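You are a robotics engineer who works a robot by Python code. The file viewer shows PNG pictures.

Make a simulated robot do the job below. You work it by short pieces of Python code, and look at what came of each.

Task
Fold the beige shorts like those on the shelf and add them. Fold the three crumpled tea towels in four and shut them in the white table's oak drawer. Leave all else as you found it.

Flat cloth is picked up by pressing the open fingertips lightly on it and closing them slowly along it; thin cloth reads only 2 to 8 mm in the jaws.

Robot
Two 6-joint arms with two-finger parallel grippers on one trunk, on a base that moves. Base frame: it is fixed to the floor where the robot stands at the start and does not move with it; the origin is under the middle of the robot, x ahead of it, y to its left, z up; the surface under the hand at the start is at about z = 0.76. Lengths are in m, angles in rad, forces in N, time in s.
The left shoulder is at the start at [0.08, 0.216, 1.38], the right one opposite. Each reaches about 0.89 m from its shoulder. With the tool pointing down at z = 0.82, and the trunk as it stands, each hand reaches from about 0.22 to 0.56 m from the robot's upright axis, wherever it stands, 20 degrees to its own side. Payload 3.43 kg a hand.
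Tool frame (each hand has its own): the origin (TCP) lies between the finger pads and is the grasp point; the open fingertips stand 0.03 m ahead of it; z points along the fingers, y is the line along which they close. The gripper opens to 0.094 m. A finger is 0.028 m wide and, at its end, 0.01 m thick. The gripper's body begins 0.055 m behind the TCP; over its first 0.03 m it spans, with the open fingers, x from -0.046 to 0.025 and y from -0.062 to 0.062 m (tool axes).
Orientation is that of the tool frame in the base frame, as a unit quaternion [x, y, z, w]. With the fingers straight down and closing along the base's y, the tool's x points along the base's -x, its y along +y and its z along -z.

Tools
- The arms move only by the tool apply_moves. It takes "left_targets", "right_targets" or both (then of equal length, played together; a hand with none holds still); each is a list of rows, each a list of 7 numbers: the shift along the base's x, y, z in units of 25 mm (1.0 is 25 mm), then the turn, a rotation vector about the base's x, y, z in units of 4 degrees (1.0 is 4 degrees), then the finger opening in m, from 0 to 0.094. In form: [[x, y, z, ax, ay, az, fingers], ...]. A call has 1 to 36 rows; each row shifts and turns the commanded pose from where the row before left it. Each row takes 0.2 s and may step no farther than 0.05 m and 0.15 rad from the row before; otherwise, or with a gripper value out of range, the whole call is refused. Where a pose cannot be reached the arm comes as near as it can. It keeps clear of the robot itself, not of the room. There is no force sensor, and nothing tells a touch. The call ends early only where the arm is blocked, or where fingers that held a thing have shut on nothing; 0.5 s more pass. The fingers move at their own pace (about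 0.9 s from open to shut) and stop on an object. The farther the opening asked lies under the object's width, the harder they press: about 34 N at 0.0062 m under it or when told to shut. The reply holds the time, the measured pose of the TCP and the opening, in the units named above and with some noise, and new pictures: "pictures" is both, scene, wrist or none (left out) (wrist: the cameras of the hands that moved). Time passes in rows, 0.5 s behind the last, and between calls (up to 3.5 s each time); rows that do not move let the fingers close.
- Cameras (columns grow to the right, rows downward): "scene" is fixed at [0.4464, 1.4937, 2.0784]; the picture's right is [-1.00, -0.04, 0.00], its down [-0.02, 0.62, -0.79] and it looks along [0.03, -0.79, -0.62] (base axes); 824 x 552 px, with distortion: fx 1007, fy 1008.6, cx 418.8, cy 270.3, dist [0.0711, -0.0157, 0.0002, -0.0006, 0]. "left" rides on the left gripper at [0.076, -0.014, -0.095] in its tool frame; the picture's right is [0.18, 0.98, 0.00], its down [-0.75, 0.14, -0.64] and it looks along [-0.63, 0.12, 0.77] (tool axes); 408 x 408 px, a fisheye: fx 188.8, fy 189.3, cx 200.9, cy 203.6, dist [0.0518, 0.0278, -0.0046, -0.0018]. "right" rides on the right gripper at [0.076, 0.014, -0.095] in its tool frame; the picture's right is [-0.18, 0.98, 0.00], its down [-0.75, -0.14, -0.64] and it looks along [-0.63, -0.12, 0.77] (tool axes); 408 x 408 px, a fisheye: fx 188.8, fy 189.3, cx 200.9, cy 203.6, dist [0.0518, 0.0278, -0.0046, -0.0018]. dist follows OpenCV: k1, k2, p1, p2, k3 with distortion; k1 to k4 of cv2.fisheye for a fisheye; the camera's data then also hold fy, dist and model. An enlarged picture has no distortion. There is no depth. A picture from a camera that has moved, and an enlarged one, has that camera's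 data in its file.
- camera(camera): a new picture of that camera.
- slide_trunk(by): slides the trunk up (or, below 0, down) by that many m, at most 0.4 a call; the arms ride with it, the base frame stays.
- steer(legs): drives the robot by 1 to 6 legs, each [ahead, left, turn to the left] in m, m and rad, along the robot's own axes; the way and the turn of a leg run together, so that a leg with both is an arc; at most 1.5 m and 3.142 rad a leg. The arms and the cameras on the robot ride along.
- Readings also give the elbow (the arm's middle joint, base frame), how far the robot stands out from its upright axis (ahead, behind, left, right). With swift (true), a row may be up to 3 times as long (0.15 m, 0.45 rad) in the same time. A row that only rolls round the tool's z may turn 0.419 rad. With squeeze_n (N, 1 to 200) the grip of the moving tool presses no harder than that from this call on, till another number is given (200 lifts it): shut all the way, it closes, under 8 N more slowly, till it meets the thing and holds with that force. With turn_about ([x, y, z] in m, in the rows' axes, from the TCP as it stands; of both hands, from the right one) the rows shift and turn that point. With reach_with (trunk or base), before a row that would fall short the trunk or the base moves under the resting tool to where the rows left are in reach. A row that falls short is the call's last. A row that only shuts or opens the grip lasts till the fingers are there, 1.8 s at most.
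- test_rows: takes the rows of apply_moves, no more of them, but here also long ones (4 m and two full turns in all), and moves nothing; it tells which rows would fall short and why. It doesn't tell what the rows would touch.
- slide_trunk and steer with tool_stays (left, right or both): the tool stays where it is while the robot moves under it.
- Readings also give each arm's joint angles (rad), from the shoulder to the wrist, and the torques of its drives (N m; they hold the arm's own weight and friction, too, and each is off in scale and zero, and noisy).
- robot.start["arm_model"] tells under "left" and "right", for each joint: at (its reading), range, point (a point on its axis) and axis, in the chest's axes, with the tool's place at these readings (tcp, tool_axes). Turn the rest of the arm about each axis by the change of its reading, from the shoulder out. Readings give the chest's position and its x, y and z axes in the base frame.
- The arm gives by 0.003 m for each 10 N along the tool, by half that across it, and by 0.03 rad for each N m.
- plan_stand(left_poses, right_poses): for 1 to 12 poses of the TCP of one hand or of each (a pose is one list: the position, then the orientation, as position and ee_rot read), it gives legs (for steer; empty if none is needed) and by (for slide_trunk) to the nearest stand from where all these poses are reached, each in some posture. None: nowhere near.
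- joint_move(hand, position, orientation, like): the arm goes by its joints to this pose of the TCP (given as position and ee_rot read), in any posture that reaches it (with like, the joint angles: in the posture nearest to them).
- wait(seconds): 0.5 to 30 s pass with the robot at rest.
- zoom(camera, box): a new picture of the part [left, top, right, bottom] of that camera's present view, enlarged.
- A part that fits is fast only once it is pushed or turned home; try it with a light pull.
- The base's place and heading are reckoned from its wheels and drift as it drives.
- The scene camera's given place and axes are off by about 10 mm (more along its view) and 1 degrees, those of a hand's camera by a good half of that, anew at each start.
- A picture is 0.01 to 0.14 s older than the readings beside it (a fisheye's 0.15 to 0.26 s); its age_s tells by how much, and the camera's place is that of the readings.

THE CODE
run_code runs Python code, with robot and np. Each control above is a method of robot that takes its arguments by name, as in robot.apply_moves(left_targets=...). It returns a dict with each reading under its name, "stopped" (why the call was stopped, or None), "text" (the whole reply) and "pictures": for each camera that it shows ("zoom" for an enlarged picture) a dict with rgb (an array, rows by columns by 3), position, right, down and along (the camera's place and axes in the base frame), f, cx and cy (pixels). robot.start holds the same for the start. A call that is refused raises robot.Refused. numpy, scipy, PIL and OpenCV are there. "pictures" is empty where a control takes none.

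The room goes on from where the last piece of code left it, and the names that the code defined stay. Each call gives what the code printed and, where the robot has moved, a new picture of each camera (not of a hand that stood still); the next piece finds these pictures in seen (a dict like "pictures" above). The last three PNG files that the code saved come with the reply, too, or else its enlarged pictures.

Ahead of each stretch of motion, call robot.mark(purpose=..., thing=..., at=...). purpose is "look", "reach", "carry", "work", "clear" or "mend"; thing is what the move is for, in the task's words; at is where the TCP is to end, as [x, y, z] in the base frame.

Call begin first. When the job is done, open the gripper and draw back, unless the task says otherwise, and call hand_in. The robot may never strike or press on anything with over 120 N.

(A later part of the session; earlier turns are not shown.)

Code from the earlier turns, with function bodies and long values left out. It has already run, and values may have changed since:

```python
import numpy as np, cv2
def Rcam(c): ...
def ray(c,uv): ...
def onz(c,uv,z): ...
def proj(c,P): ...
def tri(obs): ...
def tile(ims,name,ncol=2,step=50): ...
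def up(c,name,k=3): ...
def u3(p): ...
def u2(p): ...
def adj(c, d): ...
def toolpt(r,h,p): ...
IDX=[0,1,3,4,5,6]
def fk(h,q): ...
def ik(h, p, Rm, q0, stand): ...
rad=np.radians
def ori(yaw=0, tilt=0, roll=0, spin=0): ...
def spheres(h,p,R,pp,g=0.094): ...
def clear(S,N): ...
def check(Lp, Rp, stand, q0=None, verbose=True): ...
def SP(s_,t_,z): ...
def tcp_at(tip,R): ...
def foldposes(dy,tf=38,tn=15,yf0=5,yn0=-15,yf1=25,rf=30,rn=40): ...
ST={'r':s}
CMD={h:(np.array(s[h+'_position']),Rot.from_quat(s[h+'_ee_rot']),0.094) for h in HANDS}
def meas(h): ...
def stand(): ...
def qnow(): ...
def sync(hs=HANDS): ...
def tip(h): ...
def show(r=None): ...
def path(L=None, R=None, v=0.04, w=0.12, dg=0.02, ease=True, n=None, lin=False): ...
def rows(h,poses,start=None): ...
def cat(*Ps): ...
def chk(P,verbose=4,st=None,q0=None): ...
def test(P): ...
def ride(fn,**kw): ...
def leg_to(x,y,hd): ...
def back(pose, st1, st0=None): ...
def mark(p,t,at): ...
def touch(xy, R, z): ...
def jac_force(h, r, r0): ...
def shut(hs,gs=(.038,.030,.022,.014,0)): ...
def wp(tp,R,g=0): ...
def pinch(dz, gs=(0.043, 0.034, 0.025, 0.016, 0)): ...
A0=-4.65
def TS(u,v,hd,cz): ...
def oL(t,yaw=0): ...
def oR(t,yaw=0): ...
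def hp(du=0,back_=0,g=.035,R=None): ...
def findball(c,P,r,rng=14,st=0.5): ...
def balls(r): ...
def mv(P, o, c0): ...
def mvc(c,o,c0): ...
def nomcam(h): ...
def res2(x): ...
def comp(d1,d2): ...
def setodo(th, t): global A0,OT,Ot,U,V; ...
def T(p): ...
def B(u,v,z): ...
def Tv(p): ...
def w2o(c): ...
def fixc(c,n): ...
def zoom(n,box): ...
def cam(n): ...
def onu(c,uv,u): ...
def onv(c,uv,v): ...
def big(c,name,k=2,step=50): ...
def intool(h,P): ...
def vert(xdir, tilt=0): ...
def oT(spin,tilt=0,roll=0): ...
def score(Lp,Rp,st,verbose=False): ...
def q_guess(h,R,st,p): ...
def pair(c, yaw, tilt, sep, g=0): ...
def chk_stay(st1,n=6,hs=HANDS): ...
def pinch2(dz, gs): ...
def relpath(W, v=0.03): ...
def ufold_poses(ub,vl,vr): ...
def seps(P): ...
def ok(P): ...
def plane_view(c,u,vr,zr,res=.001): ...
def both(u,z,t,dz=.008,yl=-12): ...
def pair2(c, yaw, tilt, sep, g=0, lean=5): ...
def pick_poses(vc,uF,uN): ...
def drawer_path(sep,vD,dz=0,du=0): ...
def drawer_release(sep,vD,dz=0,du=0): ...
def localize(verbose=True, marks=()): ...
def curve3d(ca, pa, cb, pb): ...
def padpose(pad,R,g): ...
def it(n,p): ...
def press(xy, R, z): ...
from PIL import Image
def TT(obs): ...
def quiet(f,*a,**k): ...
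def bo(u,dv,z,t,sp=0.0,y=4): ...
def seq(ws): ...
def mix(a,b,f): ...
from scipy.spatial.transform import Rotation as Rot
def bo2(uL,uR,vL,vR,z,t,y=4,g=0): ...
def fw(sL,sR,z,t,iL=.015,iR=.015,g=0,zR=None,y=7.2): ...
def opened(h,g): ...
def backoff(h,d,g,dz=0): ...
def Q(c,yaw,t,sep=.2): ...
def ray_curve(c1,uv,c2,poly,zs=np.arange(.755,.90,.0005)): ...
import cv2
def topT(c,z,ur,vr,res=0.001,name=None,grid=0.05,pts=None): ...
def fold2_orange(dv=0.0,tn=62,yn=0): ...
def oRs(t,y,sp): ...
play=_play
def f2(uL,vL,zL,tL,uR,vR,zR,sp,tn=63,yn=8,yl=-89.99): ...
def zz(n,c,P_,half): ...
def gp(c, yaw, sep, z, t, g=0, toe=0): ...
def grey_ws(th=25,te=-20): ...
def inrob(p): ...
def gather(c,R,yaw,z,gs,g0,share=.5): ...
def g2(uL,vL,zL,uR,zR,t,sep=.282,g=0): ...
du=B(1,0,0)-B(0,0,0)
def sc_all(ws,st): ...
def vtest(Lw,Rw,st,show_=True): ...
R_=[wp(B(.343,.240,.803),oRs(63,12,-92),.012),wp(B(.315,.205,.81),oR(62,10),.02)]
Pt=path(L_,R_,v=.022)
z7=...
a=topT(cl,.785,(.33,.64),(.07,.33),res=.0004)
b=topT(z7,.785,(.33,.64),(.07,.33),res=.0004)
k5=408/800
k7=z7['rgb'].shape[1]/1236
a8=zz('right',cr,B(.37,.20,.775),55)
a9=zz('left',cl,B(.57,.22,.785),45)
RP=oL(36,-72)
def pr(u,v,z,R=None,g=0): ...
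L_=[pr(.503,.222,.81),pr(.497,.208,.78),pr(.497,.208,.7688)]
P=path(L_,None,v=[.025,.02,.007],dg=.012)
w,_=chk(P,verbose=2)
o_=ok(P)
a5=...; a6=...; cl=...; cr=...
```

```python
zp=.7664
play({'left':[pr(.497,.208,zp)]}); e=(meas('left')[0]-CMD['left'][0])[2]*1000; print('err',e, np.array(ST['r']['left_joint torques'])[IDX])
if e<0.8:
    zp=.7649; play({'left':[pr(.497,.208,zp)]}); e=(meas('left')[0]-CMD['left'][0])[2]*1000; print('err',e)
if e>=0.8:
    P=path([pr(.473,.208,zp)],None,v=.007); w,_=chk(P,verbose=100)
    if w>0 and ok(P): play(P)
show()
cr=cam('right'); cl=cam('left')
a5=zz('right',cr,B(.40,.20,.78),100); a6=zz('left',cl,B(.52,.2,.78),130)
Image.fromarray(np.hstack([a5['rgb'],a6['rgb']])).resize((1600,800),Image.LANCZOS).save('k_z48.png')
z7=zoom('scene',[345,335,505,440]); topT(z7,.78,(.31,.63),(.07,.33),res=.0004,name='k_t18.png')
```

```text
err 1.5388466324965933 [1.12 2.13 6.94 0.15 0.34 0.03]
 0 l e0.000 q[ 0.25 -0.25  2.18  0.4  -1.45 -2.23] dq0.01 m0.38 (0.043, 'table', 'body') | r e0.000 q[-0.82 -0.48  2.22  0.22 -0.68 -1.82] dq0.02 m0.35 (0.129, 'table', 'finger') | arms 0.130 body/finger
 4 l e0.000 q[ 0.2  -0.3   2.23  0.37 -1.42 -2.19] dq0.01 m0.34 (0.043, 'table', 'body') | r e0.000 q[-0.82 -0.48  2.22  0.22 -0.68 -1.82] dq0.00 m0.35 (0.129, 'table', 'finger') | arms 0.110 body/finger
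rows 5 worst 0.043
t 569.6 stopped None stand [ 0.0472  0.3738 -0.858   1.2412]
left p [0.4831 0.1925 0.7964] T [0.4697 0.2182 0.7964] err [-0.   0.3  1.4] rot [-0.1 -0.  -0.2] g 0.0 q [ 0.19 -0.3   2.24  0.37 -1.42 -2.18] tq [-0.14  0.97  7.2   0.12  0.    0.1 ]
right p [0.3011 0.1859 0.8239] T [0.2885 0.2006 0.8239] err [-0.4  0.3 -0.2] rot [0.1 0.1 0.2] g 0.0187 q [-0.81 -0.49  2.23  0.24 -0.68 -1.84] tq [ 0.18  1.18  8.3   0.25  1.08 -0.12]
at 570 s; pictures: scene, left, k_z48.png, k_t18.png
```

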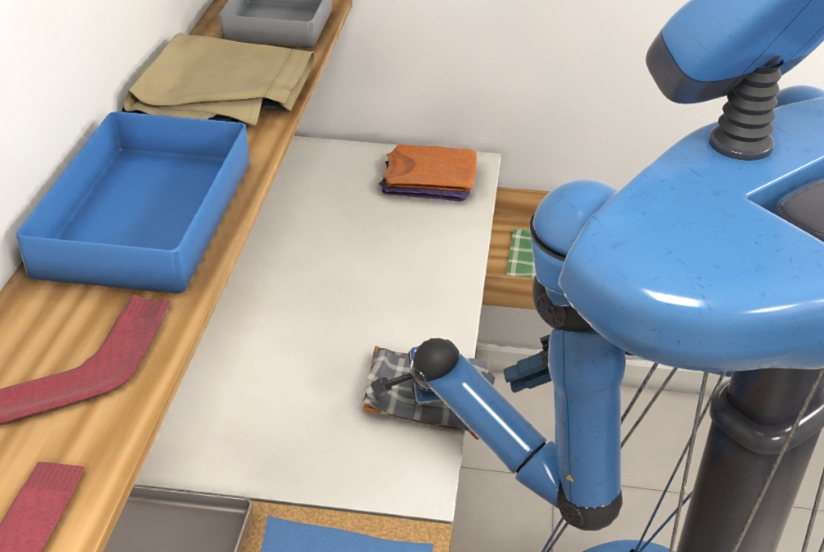

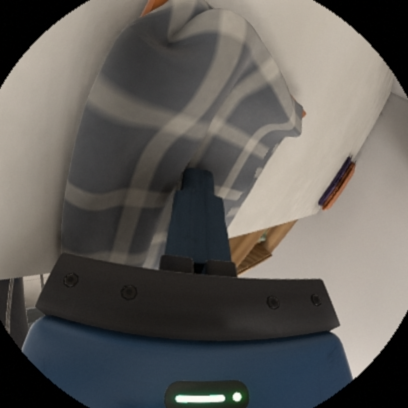

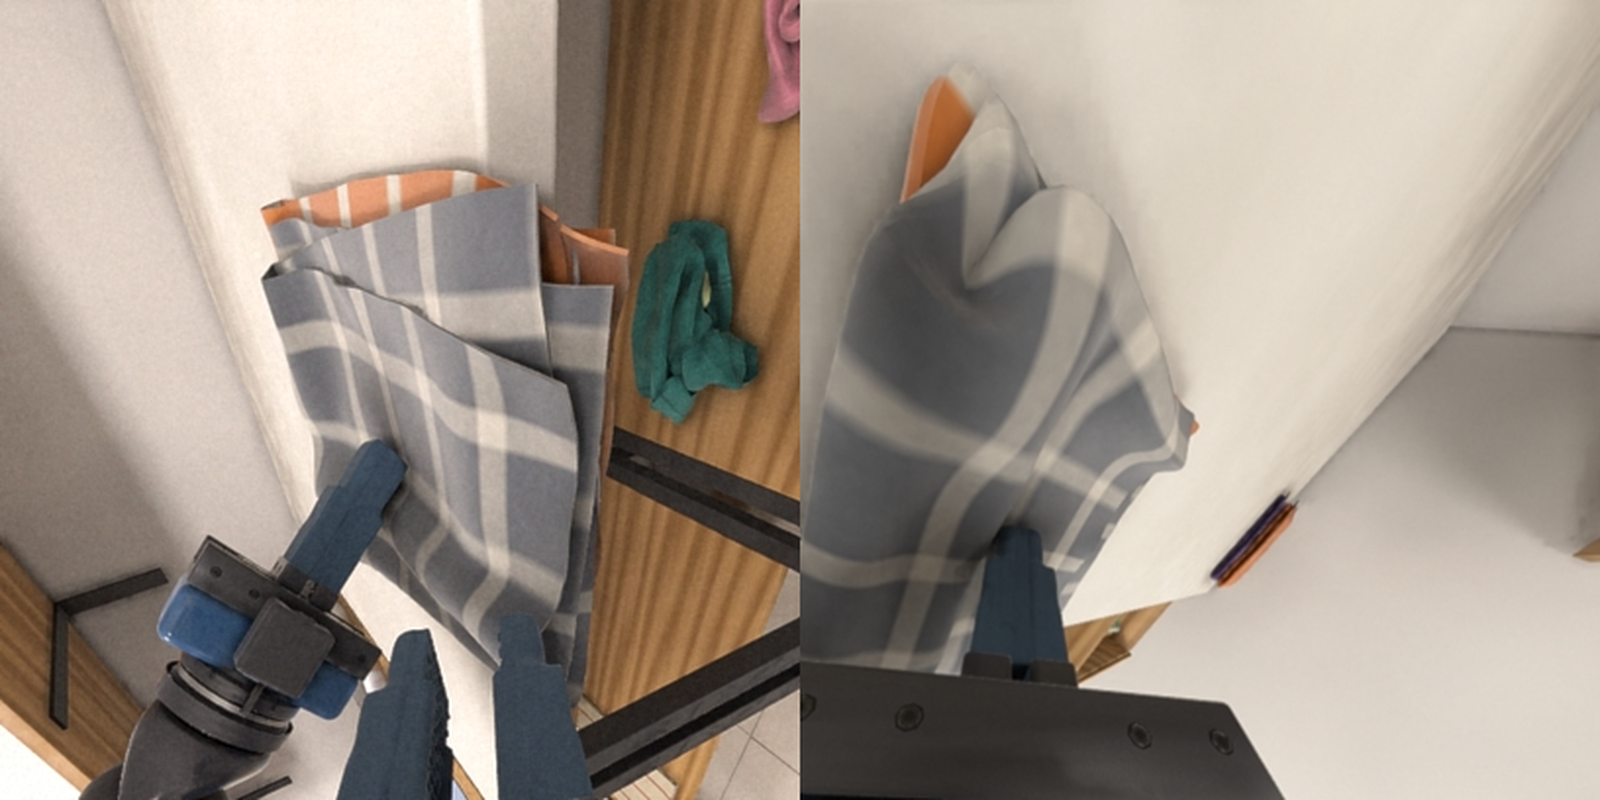

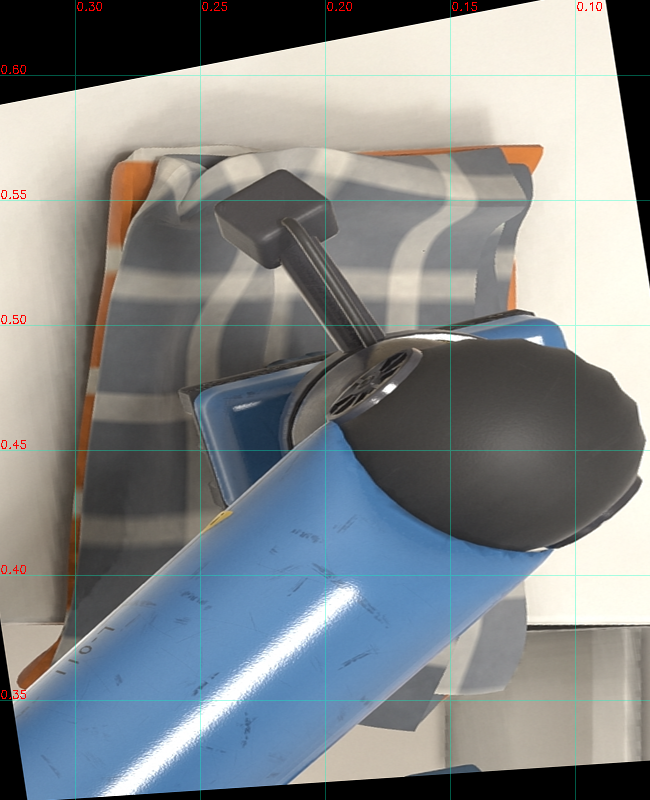

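```python
k5=408/800
Image.fromarray(z7['rgb']).resize((1236,811),Image.LANCZOS).save('k_z49.png')
for nm,p in [('top corner',(568,383)),('top hem',(578,450)),('top hem2',(565,560)),('2nd corner',(537,184)),('3rd corner',(613,286)),('3rd hem',(603,450)),('3rd hem2',(590,600)),('or corner',(628,252))]:
    print(nm,[np.round(T(np.ravel(onu(a5,(p[0]*k5,p[1]*k5),u_))),3) for u_ in (.340,.350,.358)])
RN4=oR(68,10)
def scoop(h,R,v,tilt,dvdu):
    c,s=np.cos(np.radians(tilt)),np.sin(np.radians(tilt))
    lo=[(.325,.708,.088),(.352,.705,.088),(.3755,.706,.088),(.376,.720,.074),(.376,.734,.060),(.376,.747,.046),(.376,.758,.034),(.377,.768,.026)]
    return [wp(B(u+g/2*c,v+(u+g/2*c-.385)*dvdu,z+g/2*s),R,g) for u,z,g in lo]
Rw=scoop('right',RN4,.170,68,.176)
P=path(None,[wp(B(.305,.165,.775),oR(66,10),.06)]+Rw,v=.02)
w,_=chk(P,verbose=2); print(ok(P))
```

```text
top corner [array([0.34 , 0.149, 0.756]), array([0.35 , 0.152, 0.749]), array([0.358, 0.155, 0.743])]
top hem [array([0.34 , 0.168, 0.751]), array([0.35 , 0.173, 0.743]), array([0.358, 0.177, 0.737])]
top hem2 [array([0.34 , 0.205, 0.755]), array([0.35 , 0.213, 0.747]), array([0.358, 0.219, 0.741])]
2nd corner [array([0.34 , 0.109, 0.766]), array([0.35 , 0.109, 0.76 ]), array([0.358, 0.11 , 0.754])]
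3rd corner [array([0.34 , 0.13 , 0.742]), array([0.35 , 0.132, 0.734]), array([0.358, 0.133, 0.727])]
3rd hem [array([0.34 , 0.171, 0.741]), array([0.35 , 0.176, 0.733]), array([0.358, 0.18 , 0.726])]
3rd hem2 [array([0.34 , 0.228, 0.741]), array([0.35 , 0.237, 0.733]), array([0.358, 0.245, 0.726])]
or corner [array([0.34 , 0.124, 0.738]), array([0.35 , 0.125, 0.73 ]), array([0.358, 0.126, 0.723])]
 0 l e0.000 q[ 0.2  -0.3   2.23  0.37 -1.42 -2.19] dq0.02 m0.34 (0.043, 'table', 'body') | r e0.000 q[-0.77 -0.49  2.21  0.29 -0.65 -1.9 ] dq0.06 m0.36 (0.131, 'table', 'finger') | arms 0.117 body/finger
 2 l e0.000 q[ 0.2  -0.3   2.23  0.37 -1.42 -2.19] dq0.00 m0.34 (0.043, 'table', 'body') | r e0.000 q[-0.61 -0.51  2.12  0.62 -0.59 -2.26] dq0.18 m0.44 (0.128, 'table', 'finger') | arms 0.134 body/finger
 4 l e0.000 q[ 0.2  -0.3   2.23  0.37 -1.42 -2.19] dq0.00 m0.34 (0.043, 'table', 'body') | r e0.000 q[-0.58 -0.47  1.99  0.79 -0.52 -2.45] dq0.07 m0.55 (0.106, 'table', 'finger') | arms 0.129 body/finger
 6 l e0.000 q[ 0.2  -0.3   2.23  0.37 -1.42 -2.19] dq0.00 m0.34 (0.043, 'table', 'body') | r e0.000 q[-0.62 -0.36  1.88  0.78 -0.47 -2.42] dq0.05 m0.58 (0.072, 'table', 'finger') | arms 0.104 body/finger
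 8 l e0.000 q[ 0.2  -0.3   2.23  0.37 -1.42 -2.19] dq0.00 m0.34 (0.043, 'table', 'body') | r e0.000 q[-0.67 -0.27  1.81  0.67 -0.46 -2.3 ] dq0.05 m0.70 (0.052, 'table', 'finger') | arms 0.075 finger/finger
10 l e0.000 q[ 0.2  -0.3   2.23  0.37 -1.42 -2.19] dq0.00 m0.34 (0.043, 'table', 'body') | r e0.000 q[-0.66 -0.3   1.89  0.62 -0.51 -2.24] dq0.04 m0.67 (0.052, 'table', 'finger') | arms 0.089 body/finger
12 l e0.000 q[ 0.2  -0.3   2.23  0.37 -1.42 -2.19] dq0.00 m0.34 (0.043, 'table', 'body') | r e0.000 q[-0.66 -0.31  1.94  0.59 -0.54 -2.21] dq0.02 m0.62 (0.054, 'table', 'finger') | arms 0.092 body/finger
rows 13 worst 0.043
True
at 570 s; pictures: scene, k_z49.png
```

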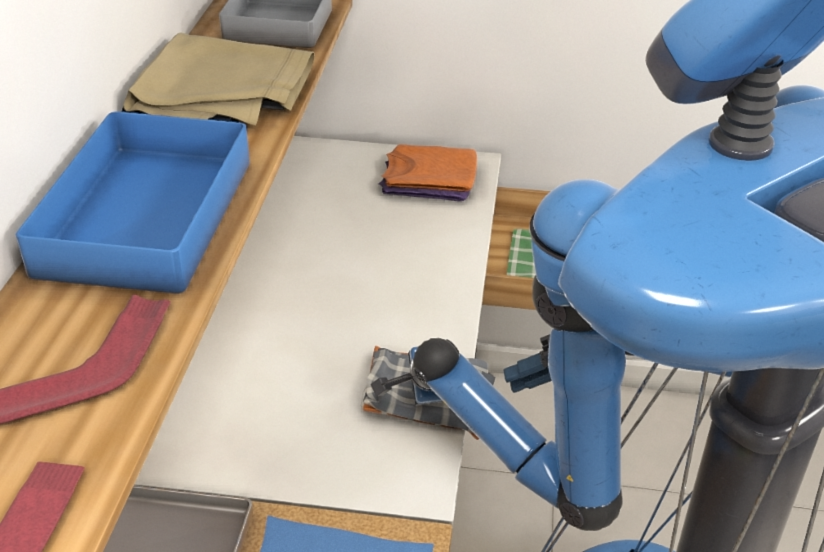

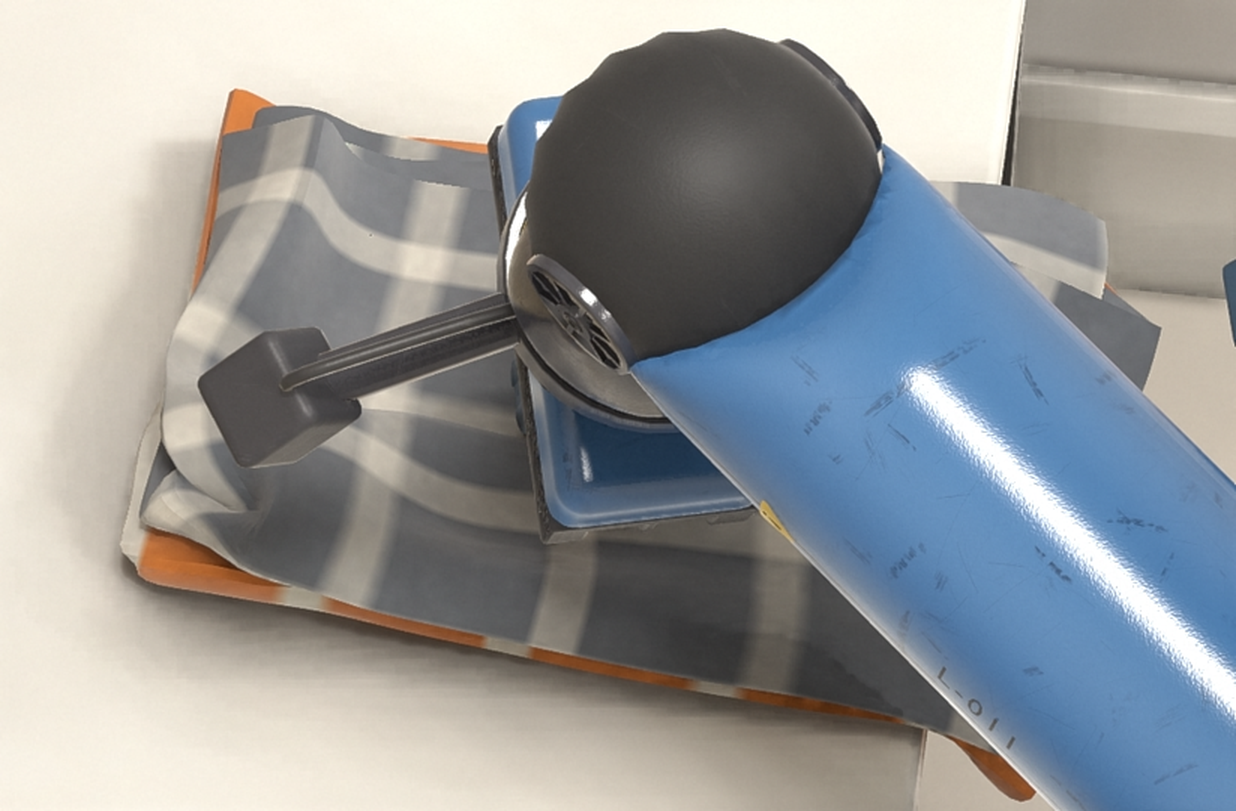

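```python
GV={'right':.166,'left':.274}; GT=68; GR={'right':oR(GT,10),'left':oL(GT,-10)}
GC=np.array([.389,.22,.782])
def both(u,v,z,yaw,t,g=0):
    # the two grips as one body: middle of the fingertips at (u,v,z), pointing along yaw, tilt t
    D=Rot.from_euler('z',rad(A0+yaw))*Rot.from_euler('y',rad(GT-t))*Rot.from_euler('z',-rad(A0))
    c=B(u,v,z); c0=B(*GC)
    return tuple(wp(c+D.apply(B(GC[0],GV[h],GC[2])-c0),D*GR[h],g) for h in ('left','right'))
print(np.round(Tv(both(.4,.2,.9,0,30)[0][1].apply([0,0,1])),2),np.round(Tv(both(.4,.2,.9,-90,30)[0][1].apply([0,0,1])),2))
def minq5(Lw,Rw,st):
    m=9
    for h,W in (('left',Lw),('right',Rw)):
        q=q_guess(h,W[0][1],st,W[0][0])
        for w_ in W:
            q,e,pp=ik(h,np.array(w_[0]),w_[1].as_matrix(),q,st); m=min(m,-q[IDX][4])
    return m
Lsc=scoop('left',GR['left'],GV['left'],GT,-.176)
hold=both(*GC,0,GT)
lift=[both(.40,.22,.83,0,64),both(.42,.22,.90,0,55),both(.42,.22,.98,0,45)]
Lw=[Lsc[0],Lsc[2],hold[0]]+[a[0] for a in lift]; Rw=[hold[1]]*3+[a[1] for a in lift]
res=[]
for u in (-.26,-.22,-.18,-.14):
  for v in (.16,.22,.28,.34):
    for hd in (-24,-16,-8,0):
      for cz in (1.14,1.19,1.24):
        st=TS(u,v,hd,cz); s_=quiet(score,Lw,Rw,st)
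        if s_>0: res.append((round(float(s_),3),round(float(minq5(Lw,Rw,st)),2),u,v,hd,cz))
res.sort(reverse=True); print(*res[:25],sep='\n')
```

```text
[ 0.49 -0.16 -0.86] [-0.16 -0.49 -0.86]
(0.043, 0.63, -0.26, 0.34, -8, 1.19)
(0.043, 0.54, -0.26, 0.22, 0, 1.19)
(0.043, 0.51, -0.22, 0.34, 0, 1.24)
(0.043, 0.5, -0.18, 0.34, -8, 1.24)
(0.043, 0.5, -0.22, 0.34, -8, 1.24)
(0.043, 0.5, -0.26, 0.34, 0, 1.24)
(0.043, 0.48, -0.22, 0.34, -16, 1.24)
(0.043, 0.48, -0.22, 0.28, 0, 1.24)
(0.043, 0.48, -0.22, 0.28, -8, 1.24)
(0.043, 0.48, -0.26, 0.34, -8, 1.24)
(0.043, 0.46, -0.22, 0.28, -16, 1.24)
(0.043, 0.46, -0.26, 0.34, -16, 1.24)
(0.043, 0.46, -0.26, 0.28, -8, 1.24)
(0.043, 0.45, -0.26, 0.28, 0, 1.24)
(0.043, 0.44, -0.18, 0.22, 0, 1.24)
(0.043, 0.43, -0.26, 0.34, -24, 1.24)
(0.043, 0.43, -0.26, 0.28, -16, 1.24)
(0.043, 0.42, -0.22, 0.22, 0, 1.24)
(0.043, 0.42, -0.22, 0.22, -8, 1.24)
(0.043, 0.4, -0.26, 0.28, -24, 1.24)
(0.043, 0.4, -0.26, 0.22, -8, 1.24)
(0.043, 0.39, -0.26, 0.22, 0, 1.24)
(0.043, 0.39, -0.26, 0.22, -16, 1.24)
(0.043, 0.37, -0.22, 0.16, 0, 1.24)
(0.043, 0.37, -0.26, 0.16, -8, 1.24)
at 570 s; pictures: none, as the robot has not moved
```

```python
uc=.262
lay=[both(uc,-.42,.98,-90,45),both(uc,-.46,.90,-90,42),both(uc,-.465,.845,-90,38),both(uc,-.43,.79,-90,32),both(uc,-.385,.735,-90,26),both(uc,-.345,.682,-90,22)]
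Lw,Rw=seq(lay)
res=[]
for u in (0.0,.05,.10,.15):
  for v in (.02,.08,.14,.2):
    for hd in (-90,-80,-70,-60):
      for cz in (1.19,1.24):
        st=TS(u,v,hd,cz); s_=quiet(score,Lw,Rw,st)
        if s_>-0.01: res.append((round(float(s_),3),round(float(minq5(Lw,Rw,st)),2),u,v,hd,cz))
res.sort(reverse=True); print(*res[:30],sep='\n')
score(Lw,Rw,TS(*res[0][2:]),True)
```

```text
(0.008, 1.55, 0.0, 0.08, -70, 1.19)
(0.008, 1.52, 0.05, 0.14, -70, 1.19)
(0.008, 1.51, 0.1, 0.14, -70, 1.19)
(0.008, 1.5, 0.15, 0.14, -80, 1.19)
(0.008, 1.5, 0.1, 0.14, -80, 1.19)
(0.008, 1.5, 0.0, 0.14, -70, 1.19)
(0.008, 1.49, 0.0, 0.14, -60, 1.19)
(0.008, 1.48, 0.05, 0.14, -80, 1.19)
(0.008, 1.47, 0.15, 0.2, -80, 1.19)
(0.008, 1.45, 0.1, 0.2, -80, 1.19)
(0.008, 1.45, 0.0, 0.14, -80, 1.19)
(0.008, 1.45, 0.0, 0.02, -70, 1.24)
(0.008, 1.44, 0.05, 0.2, -70, 1.19)
(0.008, 1.44, 0.0, 0.2, -70, 1.19)
(0.008, 1.43, 0.15, 0.2, -90, 1.19)
(0.008, 1.43, 0.1, 0.2, -70, 1.19)
(0.008, 1.43, 0.05, 0.02, -70, 1.24)
(0.008, 1.42, 0.15, 0.2, -70, 1.19)
(0.008, 1.42, 0.05, 0.2, -80, 1.19)
(0.008, 1.42, 0.0, 0.08, -60, 1.24)
(0.008, 1.42, 0.0, 0.02, -80, 1.24)
(0.008, 1.41, 0.05, 0.08, -70, 1.24)
(0.008, 1.4, 0.1, 0.2, -90, 1.19)
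(0.008, 1.4, 0.05, 0.08, -60, 1.24)
(0.008, 1.4, 0.0, 0.08, -70, 1.24)
(0.008, 1.39, 0.1, 0.08, -70, 1.24)
(0.008, 1.38, 0.1, 0.08, -60, 1.24)
(0.008, 1.38, 0.1, 0.08, -80, 1.24)
(0.008, 1.38, 0.05, 0.08, -80, 1.24)
(0.008, 1.38, 0.0, 0.2, -80, 1.19)
 0 l e0.000 q[ 0.    0.43  2.26  0.43 -1.95 -1.74] dq1.16 m0.06 (0.09, 'table', 'upper') | r e0.000 q[-0.72  0.49  2.13 -0.61 -1.95 -1.06] dq1.03 m0.05 (0.117, 'dr_front', 'upper') | arms 0.043 body/body
 1 l e0.000 q[-0.04  0.36  2.04  0.37 -1.73 -1.82] dq0.22 m0.28 (0.09, 'table', 'upper') | r e0.000 q[-0.62  0.39  1.99 -0.48 -1.76 -0.97] dq0.20 m0.25 (0.122, 'dr_front', 'upper') | arms 0.043 body/body
 2 l e0.000 q[-0.05  0.32  1.93  0.34 -1.65 -1.86] dq0.11 m0.36 (0.09, 'table', 'upper') | r e0.000 q[-0.59  0.34  1.89 -0.4  -1.67 -0.91] dq0.09 m0.34 (0.127, 'dr_front', 'upper') | arms 0.043 body/body
 3 l e0.000 q[-0.04  0.23  1.91  0.32 -1.65 -1.89] dq0.09 m0.35 (0.079, 'table', 'body') | r e0.000 q[-0.62  0.27  1.86 -0.34 -1.65 -0.83] dq0.09 m0.35 (0.11, 'dr_front', 'finger') | arms 0.043 body/body
 4 l e0.000 q[-0.02  0.13  1.9   0.3  -1.65 -1.92] dq0.10 m0.36 (0.042, 'table', 'body') | r e0.000 q[-0.66  0.19  1.82 -0.28 -1.62 -0.73] dq0.10 m0.38 (0.083, 'dr_front', 'cam') | arms 0.043 body/body
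 5 l e0.000 q[ 0.    0.03  1.87  0.28 -1.6  -1.97] dq0.10 m0.41 (0.008, 'grey', 'cam') | r e0.000 q[-0.72  0.12  1.76 -0.24 -1.55 -0.64] dq0.09 m0.46 (0.034, 'dr_front', 'cam') | arms 0.043 body/body
at 570 s; pictures: none, as the robot has not moved
```

```python
Rw=scoop('right',GR['right'],GV['right'],GT,.176)
P=path(None,[wp(B(.308,.165,.772),oR(66,10),.064)]+Rw[:3],v=.022,dg=.022)
w,_=chk(P,verbose=100); o_=ok(P)
if w>0 and o_:
    mark('reach','orange and grey tea towels',Rw[2][0])
    play(P); show()
    cr=cam('right'); a2=zz('right',cr,B(.365,.166,.745),90)
    Image.fromarray(a2['rgb']).resize((900,900),Image.LANCZOS).save('k_z50.png')
```

```text
0 l e0.000 q[ 0.2  -0.3   2.23  0.37 -1.42 -2.19] dq0.02 m0.34 (0.043, 'table', 'body') | r e0.000 q[-0.77 -0.49  2.2   0.29 -0.65 -1.9 ] dq0.06 m0.36 (0.13, 'table', 'finger') | arms 0.116 body/finger
 8 l e0.000 q[ 0.2  -0.3   2.23  0.37 -1.42 -2.19] dq0.00 m0.34 (0.043, 'table', 'body') | r e0.000 q[-0.66 -0.27  1.81  0.7  -0.47 -2.33] dq0.03 m0.67 (0.052, 'table', 'finger') | arms 0.077 finger/finger
rows 9 worst 0.043
t 572.1 stopped None stand [ 0.0472  0.3738 -0.858   1.2412]
left p [0.4829 0.1925 0.7964] T [0.4695 0.2182 0.7964] err [-0.2  0.3  1.4] rot [-0.1 -0.  -0.2] g 0.0 q [ 0.19 -0.3   2.24  0.37 -1.42 -2.18] tq [0.33 1.45 7.04 0.16 0.04 0.09]
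right p [0.3749 0.1432 0.7579] T [0.3647 0.1625 0.7579] err [ 0.1  0.1 -0.1] rot [0.1 0.  0.2] g 0.088 q [-0.65 -0.28  1.82  0.72 -0.47 -2.35] tq [ 0.51  4.22  8.54  0.49  0.79 -0.16]
at 572 s; pictures: scene, right, k_z50.png
```

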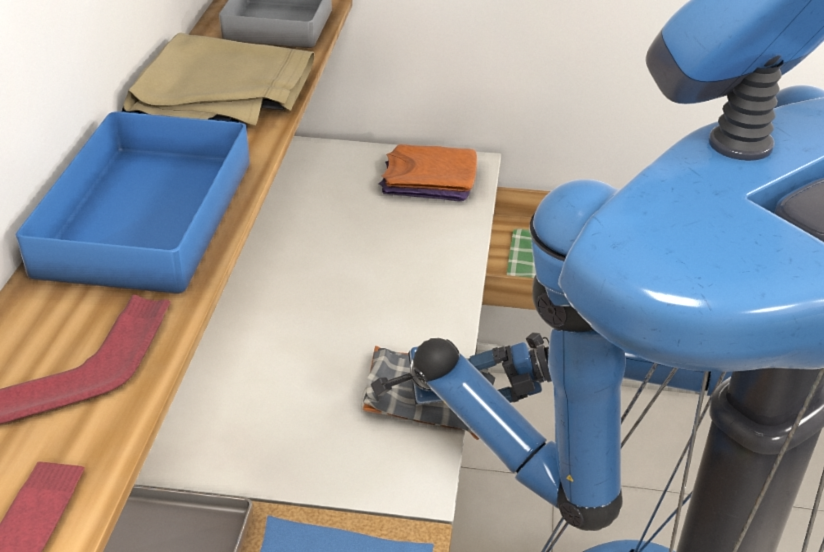

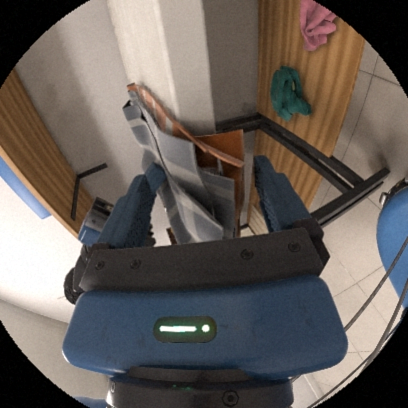

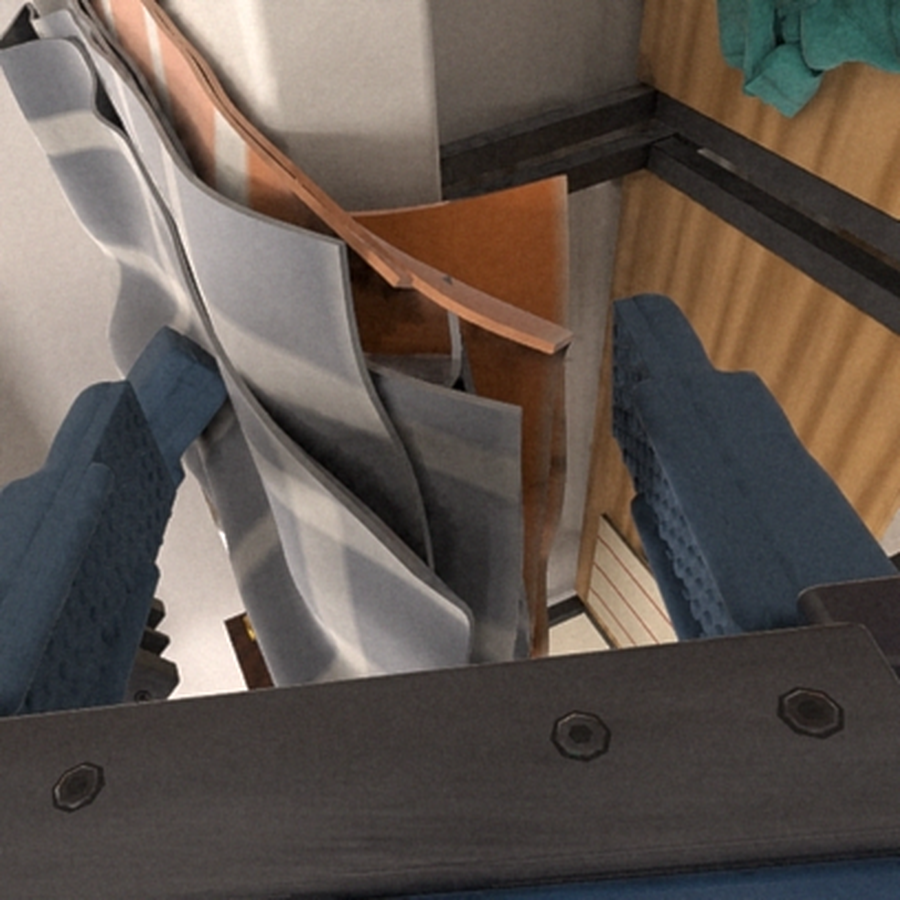

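```python
k=408/900
for nm,p in [('or bottom corner',(566,178)),('or bottom mid',(566,400)),('or bottom mid2',(565,480)),('or 3rd corner',(570,340)),('grey 3rd',(522,407)),('slab low',(440,150)),('lower tip',(615,300))]:
    print(nm,[np.round(T(np.ravel(onu(a2,(p[0]*k,p[1]*k),u_))),3) for u_ in (.355,.365,.375,.382)])
k5=408/800
print(TT([(a2,(566*k,178*k)),(a5,(613*k5,229*k5))]), TT([(a2,(570*k,340*k)),(a5,(628*k5,250*k5))]), TT([(a2,(522*k,407*k)),(a5,(613*k5,286*k5))]))
a3=zz('right',cr,B(.365,.166,.728),35); Image.fromarray(a3['rgb']).resize((816,816),Image.LANCZOS).save('k_z51.png')
```

```text
or bottom corner [array([0.355, 0.114, 0.729]), array([0.365, 0.12 , 0.722]), array([0.375, 0.126, 0.715]), array([0.382, 0.131, 0.711])]
or bottom mid [array([0.355, 0.151, 0.726]), array([0.365, 0.162, 0.719]), array([0.375, 0.173, 0.712]), array([0.382, 0.18 , 0.707])]
or bottom mid2 [array([0.355, 0.17 , 0.725]), array([0.365, 0.183, 0.718]), array([0.375, 0.196, 0.711]), array([0.382, 0.205, 0.706])]
or 3rd corner [array([0.355, 0.14 , 0.726]), array([0.365, 0.149, 0.719]), array([0.375, 0.158, 0.712]), array([0.382, 0.165, 0.707])]
grey 3rd [array([0.355, 0.149, 0.734]), array([0.365, 0.16 , 0.728]), array([0.375, 0.17 , 0.722]), array([0.382, 0.177, 0.718])]
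slab low [array([0.355, 0.106, 0.745]), array([0.365, 0.111, 0.741]), array([0.375, 0.116, 0.736]), array([0.382, 0.12 , 0.733])]
lower tip [array([0.355, 0.135, 0.719]), array([0.365, 0.144, 0.711]), array([0.375, 0.153, 0.703]), array([0.382, 0.159, 0.698])]
(array([0.3681, 0.122 , 0.7201]), array([0.0003, 0.0003])) (array([0.3381, 0.1233, 0.7389]), array([0.0009, 0.0009])) (array([0.336 , 0.1291, 0.7455]), array([0.0002, 0.0002]))
at 572 s; pictures: k_z51.png
```

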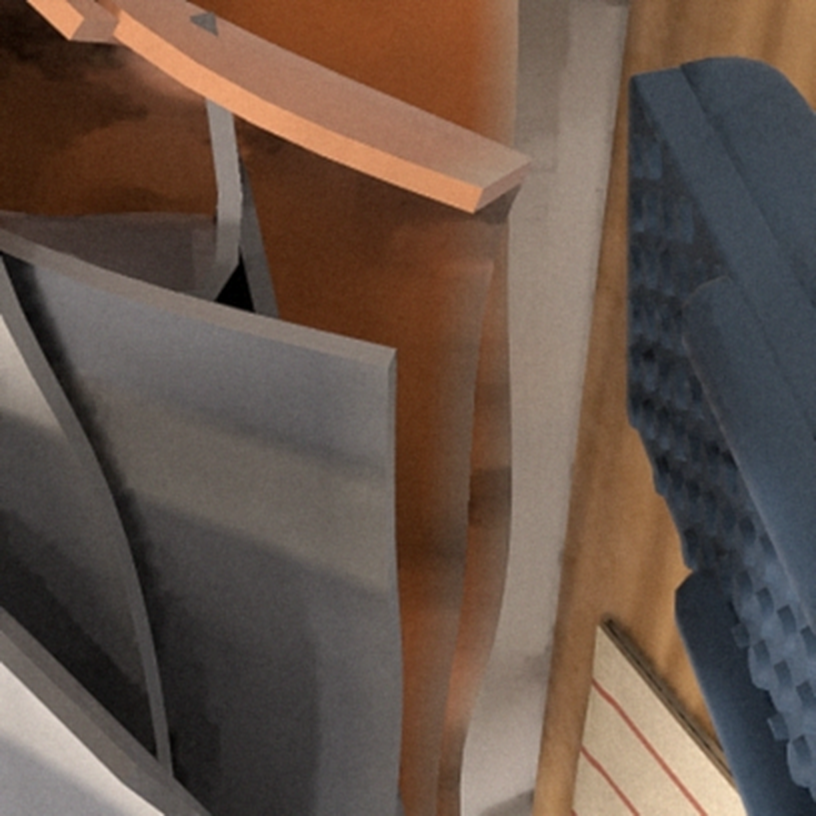

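```python
def lowp(h,lo,v,dvdu,tilt=GT,R=None):
    c,s=np.cos(np.radians(tilt)),np.sin(np.radians(tilt))
    return [wp(B(u+g/2*c,v+(u+g/2*c-.385)*dvdu,z+g/2*s),R or GR[h],g) for u,z,g in lo]
lo=[(.386,.703,.088),(.395,.703,.088),(.394,.708,.088),(.386,.7125,.088),(.379,.717,.080),(.3745,.725,.068),(.374,.736,.056),(.375,.747,.045),(.376,.757,.036),(.377,.765,.028),(.378,.769,.028)]
P={'right':lowp('right',lo,GV['right'],.176)}
w,_=chk(P,verbose=2); o_=ok(P)
if w>0 and o_:
    mark('work','orange and grey tea towels',P['right'][-1][0])
    play(P); show()
    cr=cam('right'); a2=zz('right',cr,tip('right')-du*.015,75)
    Image.fromarray(a2['rgb']).resize((900,900),Image.LANCZOS).save('k_z52.png')
```

```text
0 l e0.000 q[ 0.2  -0.3   2.23  0.37 -1.42 -2.19] dq0.02 m0.34 (0.043, 'table', 'body') | r e0.000 q[-0.67 -0.24  1.78  0.68 -0.46 -2.32] dq0.04 m0.69 (0.042, 'table', 'finger') | arms 0.067 finger/finger
 2 l e0.000 q[ 0.2  -0.3   2.23  0.37 -1.42 -2.19] dq0.00 m0.34 (0.043, 'table', 'body') | r e0.000 q[-0.68 -0.22  1.78  0.64 -0.46 -2.28] dq0.02 m0.73 (0.034, 'table', 'finger') | arms 0.060 finger/finger
 4 l e0.000 q[ 0.2  -0.3   2.23  0.37 -1.42 -2.19] dq0.00 m0.34 (0.043, 'table', 'body') | r e0.000 q[-0.66 -0.27  1.83  0.66 -0.48 -2.29] dq0.02 m0.71 (0.049, 'table', 'finger') | arms 0.077 finger/finger
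 6 l e0.000 q[ 0.2  -0.3   2.23  0.37 -1.42 -2.19] dq0.00 m0.34 (0.043, 'table', 'body') | r e0.000 q[-0.65 -0.3   1.88  0.66 -0.51 -2.29] dq0.02 m0.69 (0.054, 'table', 'finger') | arms 0.090 finger/finger
 8 l e0.000 q[ 0.2  -0.3   2.23  0.37 -1.42 -2.19] dq0.00 m0.34 (0.043, 'table', 'body') | r e0.000 q[-0.64 -0.3   1.92  0.62 -0.54 -2.25] dq0.02 m0.65 (0.052, 'table', 'finger') | arms 0.094 body/finger
10 l e0.000 q[ 0.2  -0.3   2.23  0.37 -1.42 -2.19] dq0.00 m0.34 (0.043, 'table', 'body') | r e0.000 q[-0.65 -0.3   1.94  0.6  -0.56 -2.22] dq0.02 m0.62 (0.054, 'table', 'finger') | arms 0.093 body/finger
rows 11 worst 0.033
t 574.6 stopped None stand [ 0.0472  0.3738 -0.858   1.2412]
left p [0.483  0.1925 0.7964] T [0.4696 0.2182 0.7964] err [-0.1  0.3  1.4] rot [-0.1 -0.  -0.2] g 0.0 q [ 0.19 -0.3   2.24  0.37 -1.42 -2.18] tq [0.24 1.42 6.99 0.14 0.03 0.09]
right p [0.3659 0.142  0.7928] T [0.3558 0.1607 0.7928] err [-0.1 -0.1 -0.4] rot [0.  0.1 0. ] g 0.0275 q [-0.63 -0.32  1.96  0.62 -0.56 -2.24] tq [ 0.26  4.8   8.56  0.42  0.9  -0.08]
at 575 s; pictures: scene, right, k_z52.png
```

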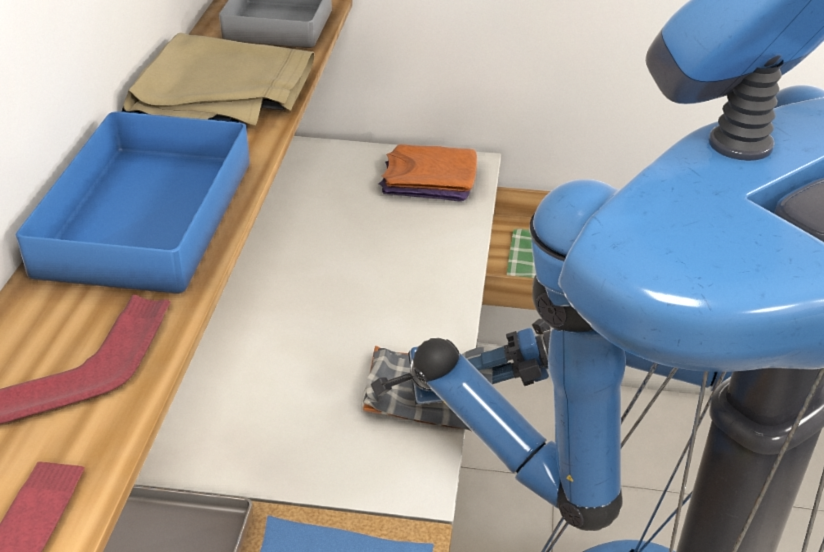

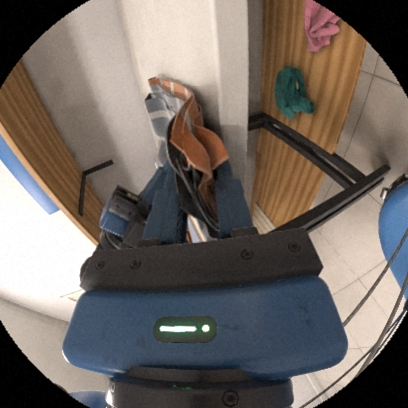

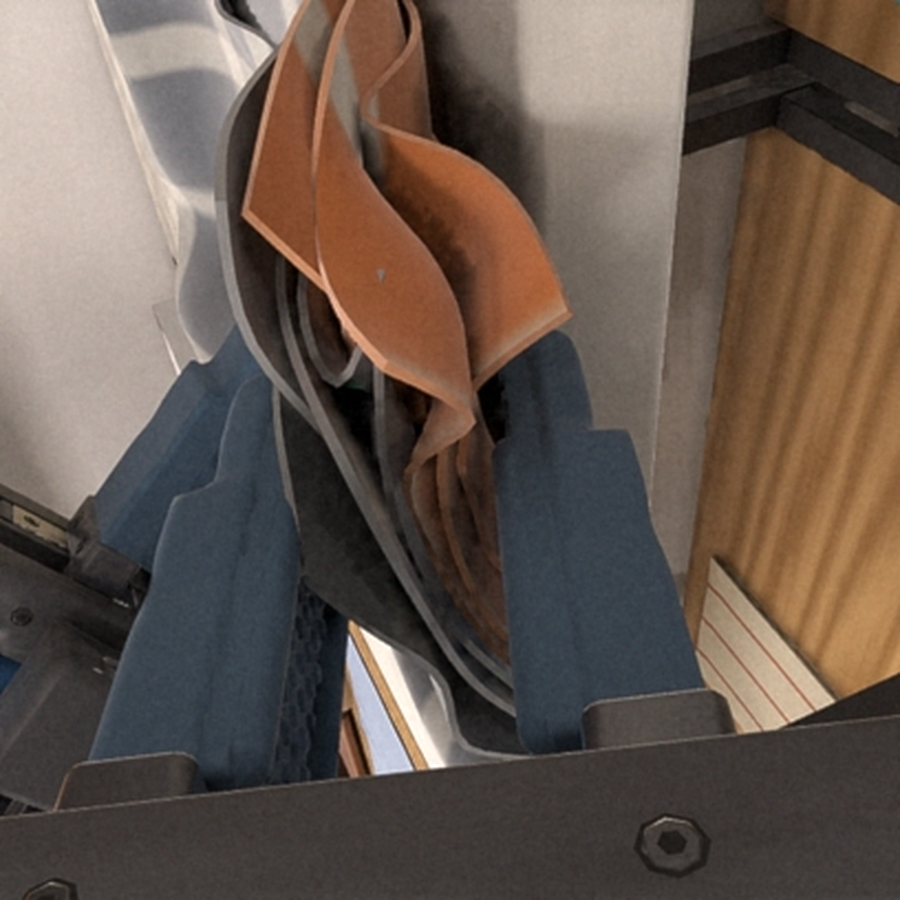

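```python
a3=zz('right',cr,tip('right')-du*.018,40); Image.fromarray(a3['rgb']).resize((1000,1000),Image.LANCZOS).save('k_z53.png')
p_,R_r=meas('right')
im=np.ascontiguousarray(cv2.resize(a3['rgb'],(1000,1000),interpolation=cv2.INTER_CUBIC))
for d in (0,.01,.02,.03,.04,.05):
    for x_ in (-.014,.014):
        for y_ in (-1,1):
            q_=p_+R_r.apply([x_,y_*.0137,.03-d]); px=np.ravel(proj(a3,q_))*1000/408
            cv2.circle(im,(int(px[0]),int(px[1])),4,(0,255,0) if x_>0 else (255,255,0),-1)
Image.fromarray(im).save('k_z54.png')
z7=zoom('scene',[440,335,520,400]); Image.fromarray(z7['rgb']).save('k_z55.png')
```

```text
at 575 s; pictures: k_z53.png, k_z54.png, k_z55.png
```

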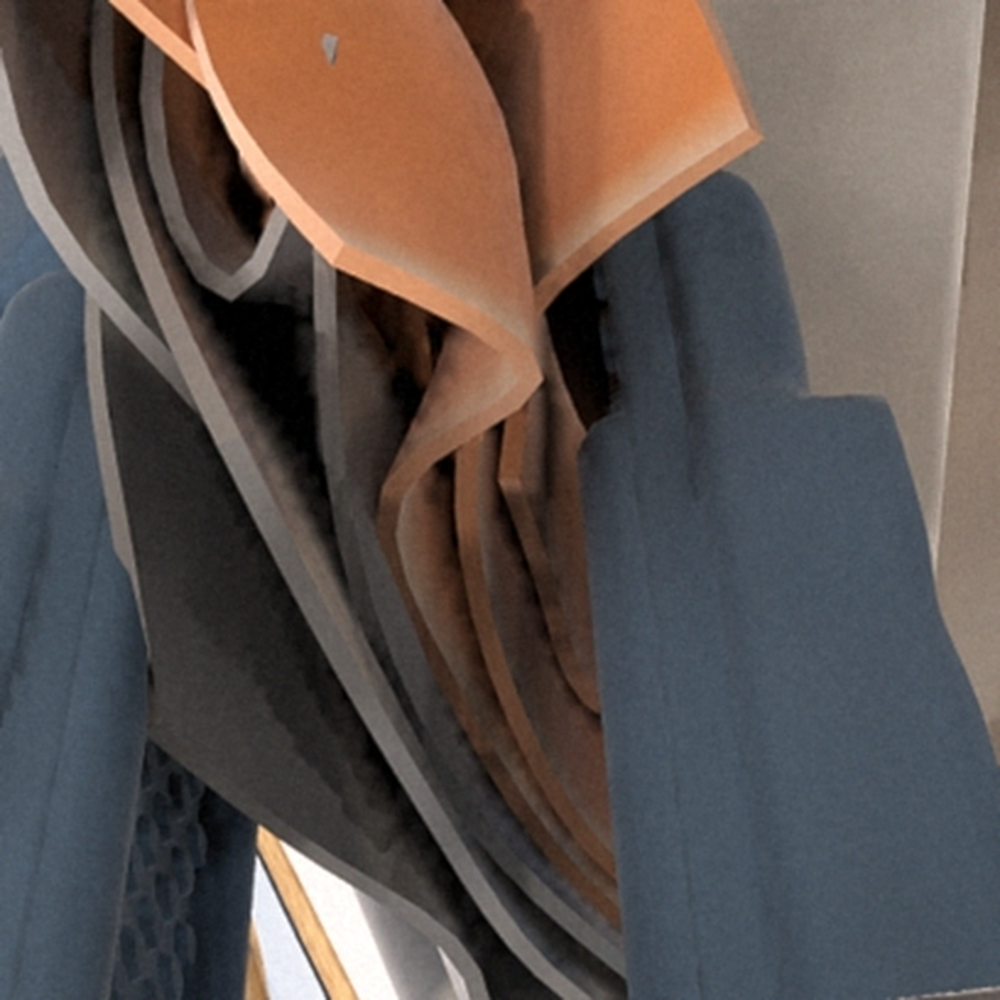

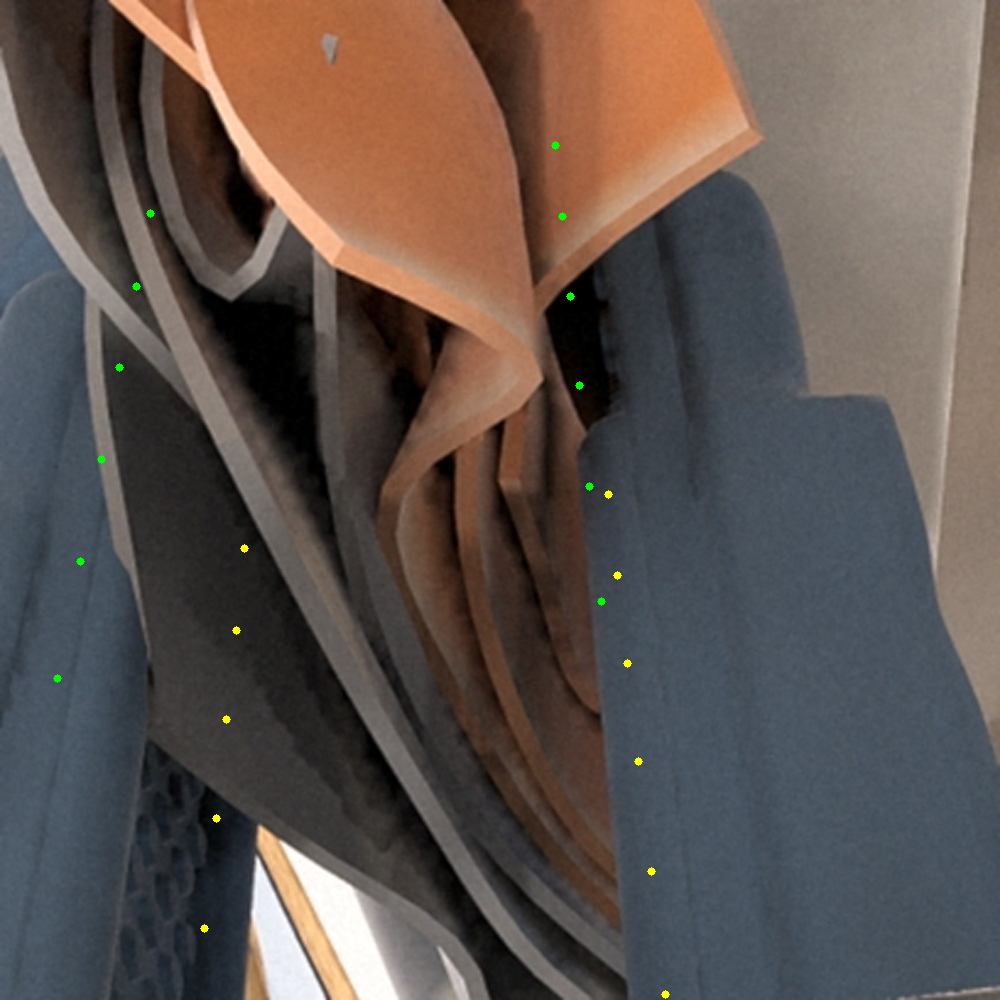

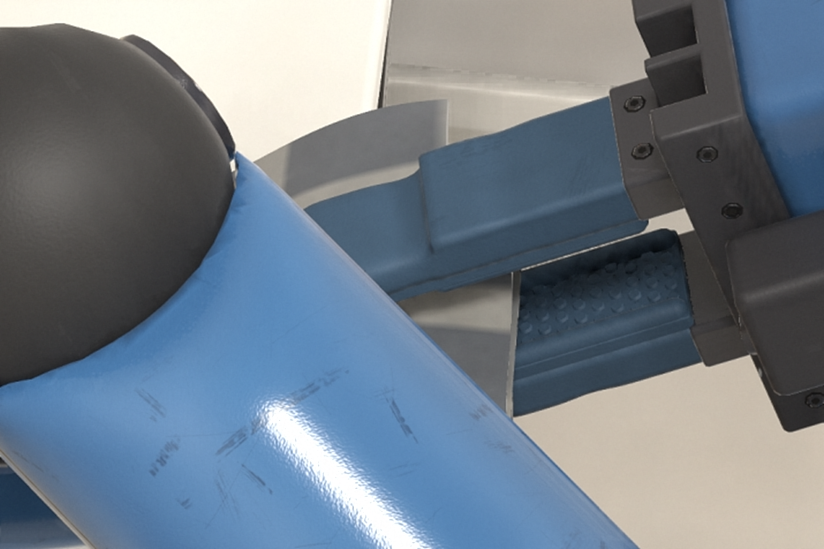

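```python
lo=[(.374,.768,.028),(.368,.7665,.028),(.364,.7655,.028)]
P={'right':lowp('right',lo,GV['right'],.10)}
w,_=chk(P,verbose=100); o_=ok(P)
if w>0 and o_:
    play(P); show()
    cr=cam('right'); a2=zz('right',cr,tip('right')-du*.010,75); a3=zz('right',cr,tip('right')-du*.016,40)
    Image.fromarray(np.hstack([a2['rgb'],a3['rgb']])).resize((1600,800),Image.LANCZOS).save('k_z56.png')
```

```text
0 l e0.000 q[ 0.2  -0.3   2.23  0.37 -1.42 -2.19] dq0.02 m0.34 (0.043, 'table', 'body') | r e0.000 q[-0.64 -0.31  1.95  0.61 -0.55 -2.23] dq0.01 m0.62 (0.057, 'table', 'finger') | arms 0.096 body/finger
 2 l e0.000 q[ 0.2  -0.3   2.23  0.37 -1.42 -2.19] dq0.00 m0.34 (0.043, 'table', 'body') | r e0.000 q[-0.63 -0.34  1.96  0.64 -0.55 -2.27] dq0.01 m0.60 (0.066, 'table', 'finger') | arms 0.103 body/finger
rows 3 worst 0.043
t 575.4 stopped None stand [ 0.0472  0.3738 -0.858   1.2412]
left p [0.4829 0.1925 0.7965] T [0.4695 0.2182 0.7965] err [-0.2  0.3  1.5] rot [-0.1 -0.  -0.2] g 0.0 q [ 0.19 -0.3   2.24  0.37 -1.42 -2.18] tq [0.24 1.54 7.   0.12 0.06 0.07]
right p [0.3514 0.1422 0.7889] T [0.3413 0.1601 0.7889] err [-0.5  0.5 -0.8] rot [0.  0.1 0. ] g 0.0275 q [-0.62 -0.35  1.97  0.65 -0.55 -2.29] tq [ 0.51  4.03  8.5   0.52  0.96 -0.12]
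at 575 s; pictures: scene, right, k_z56.png
```

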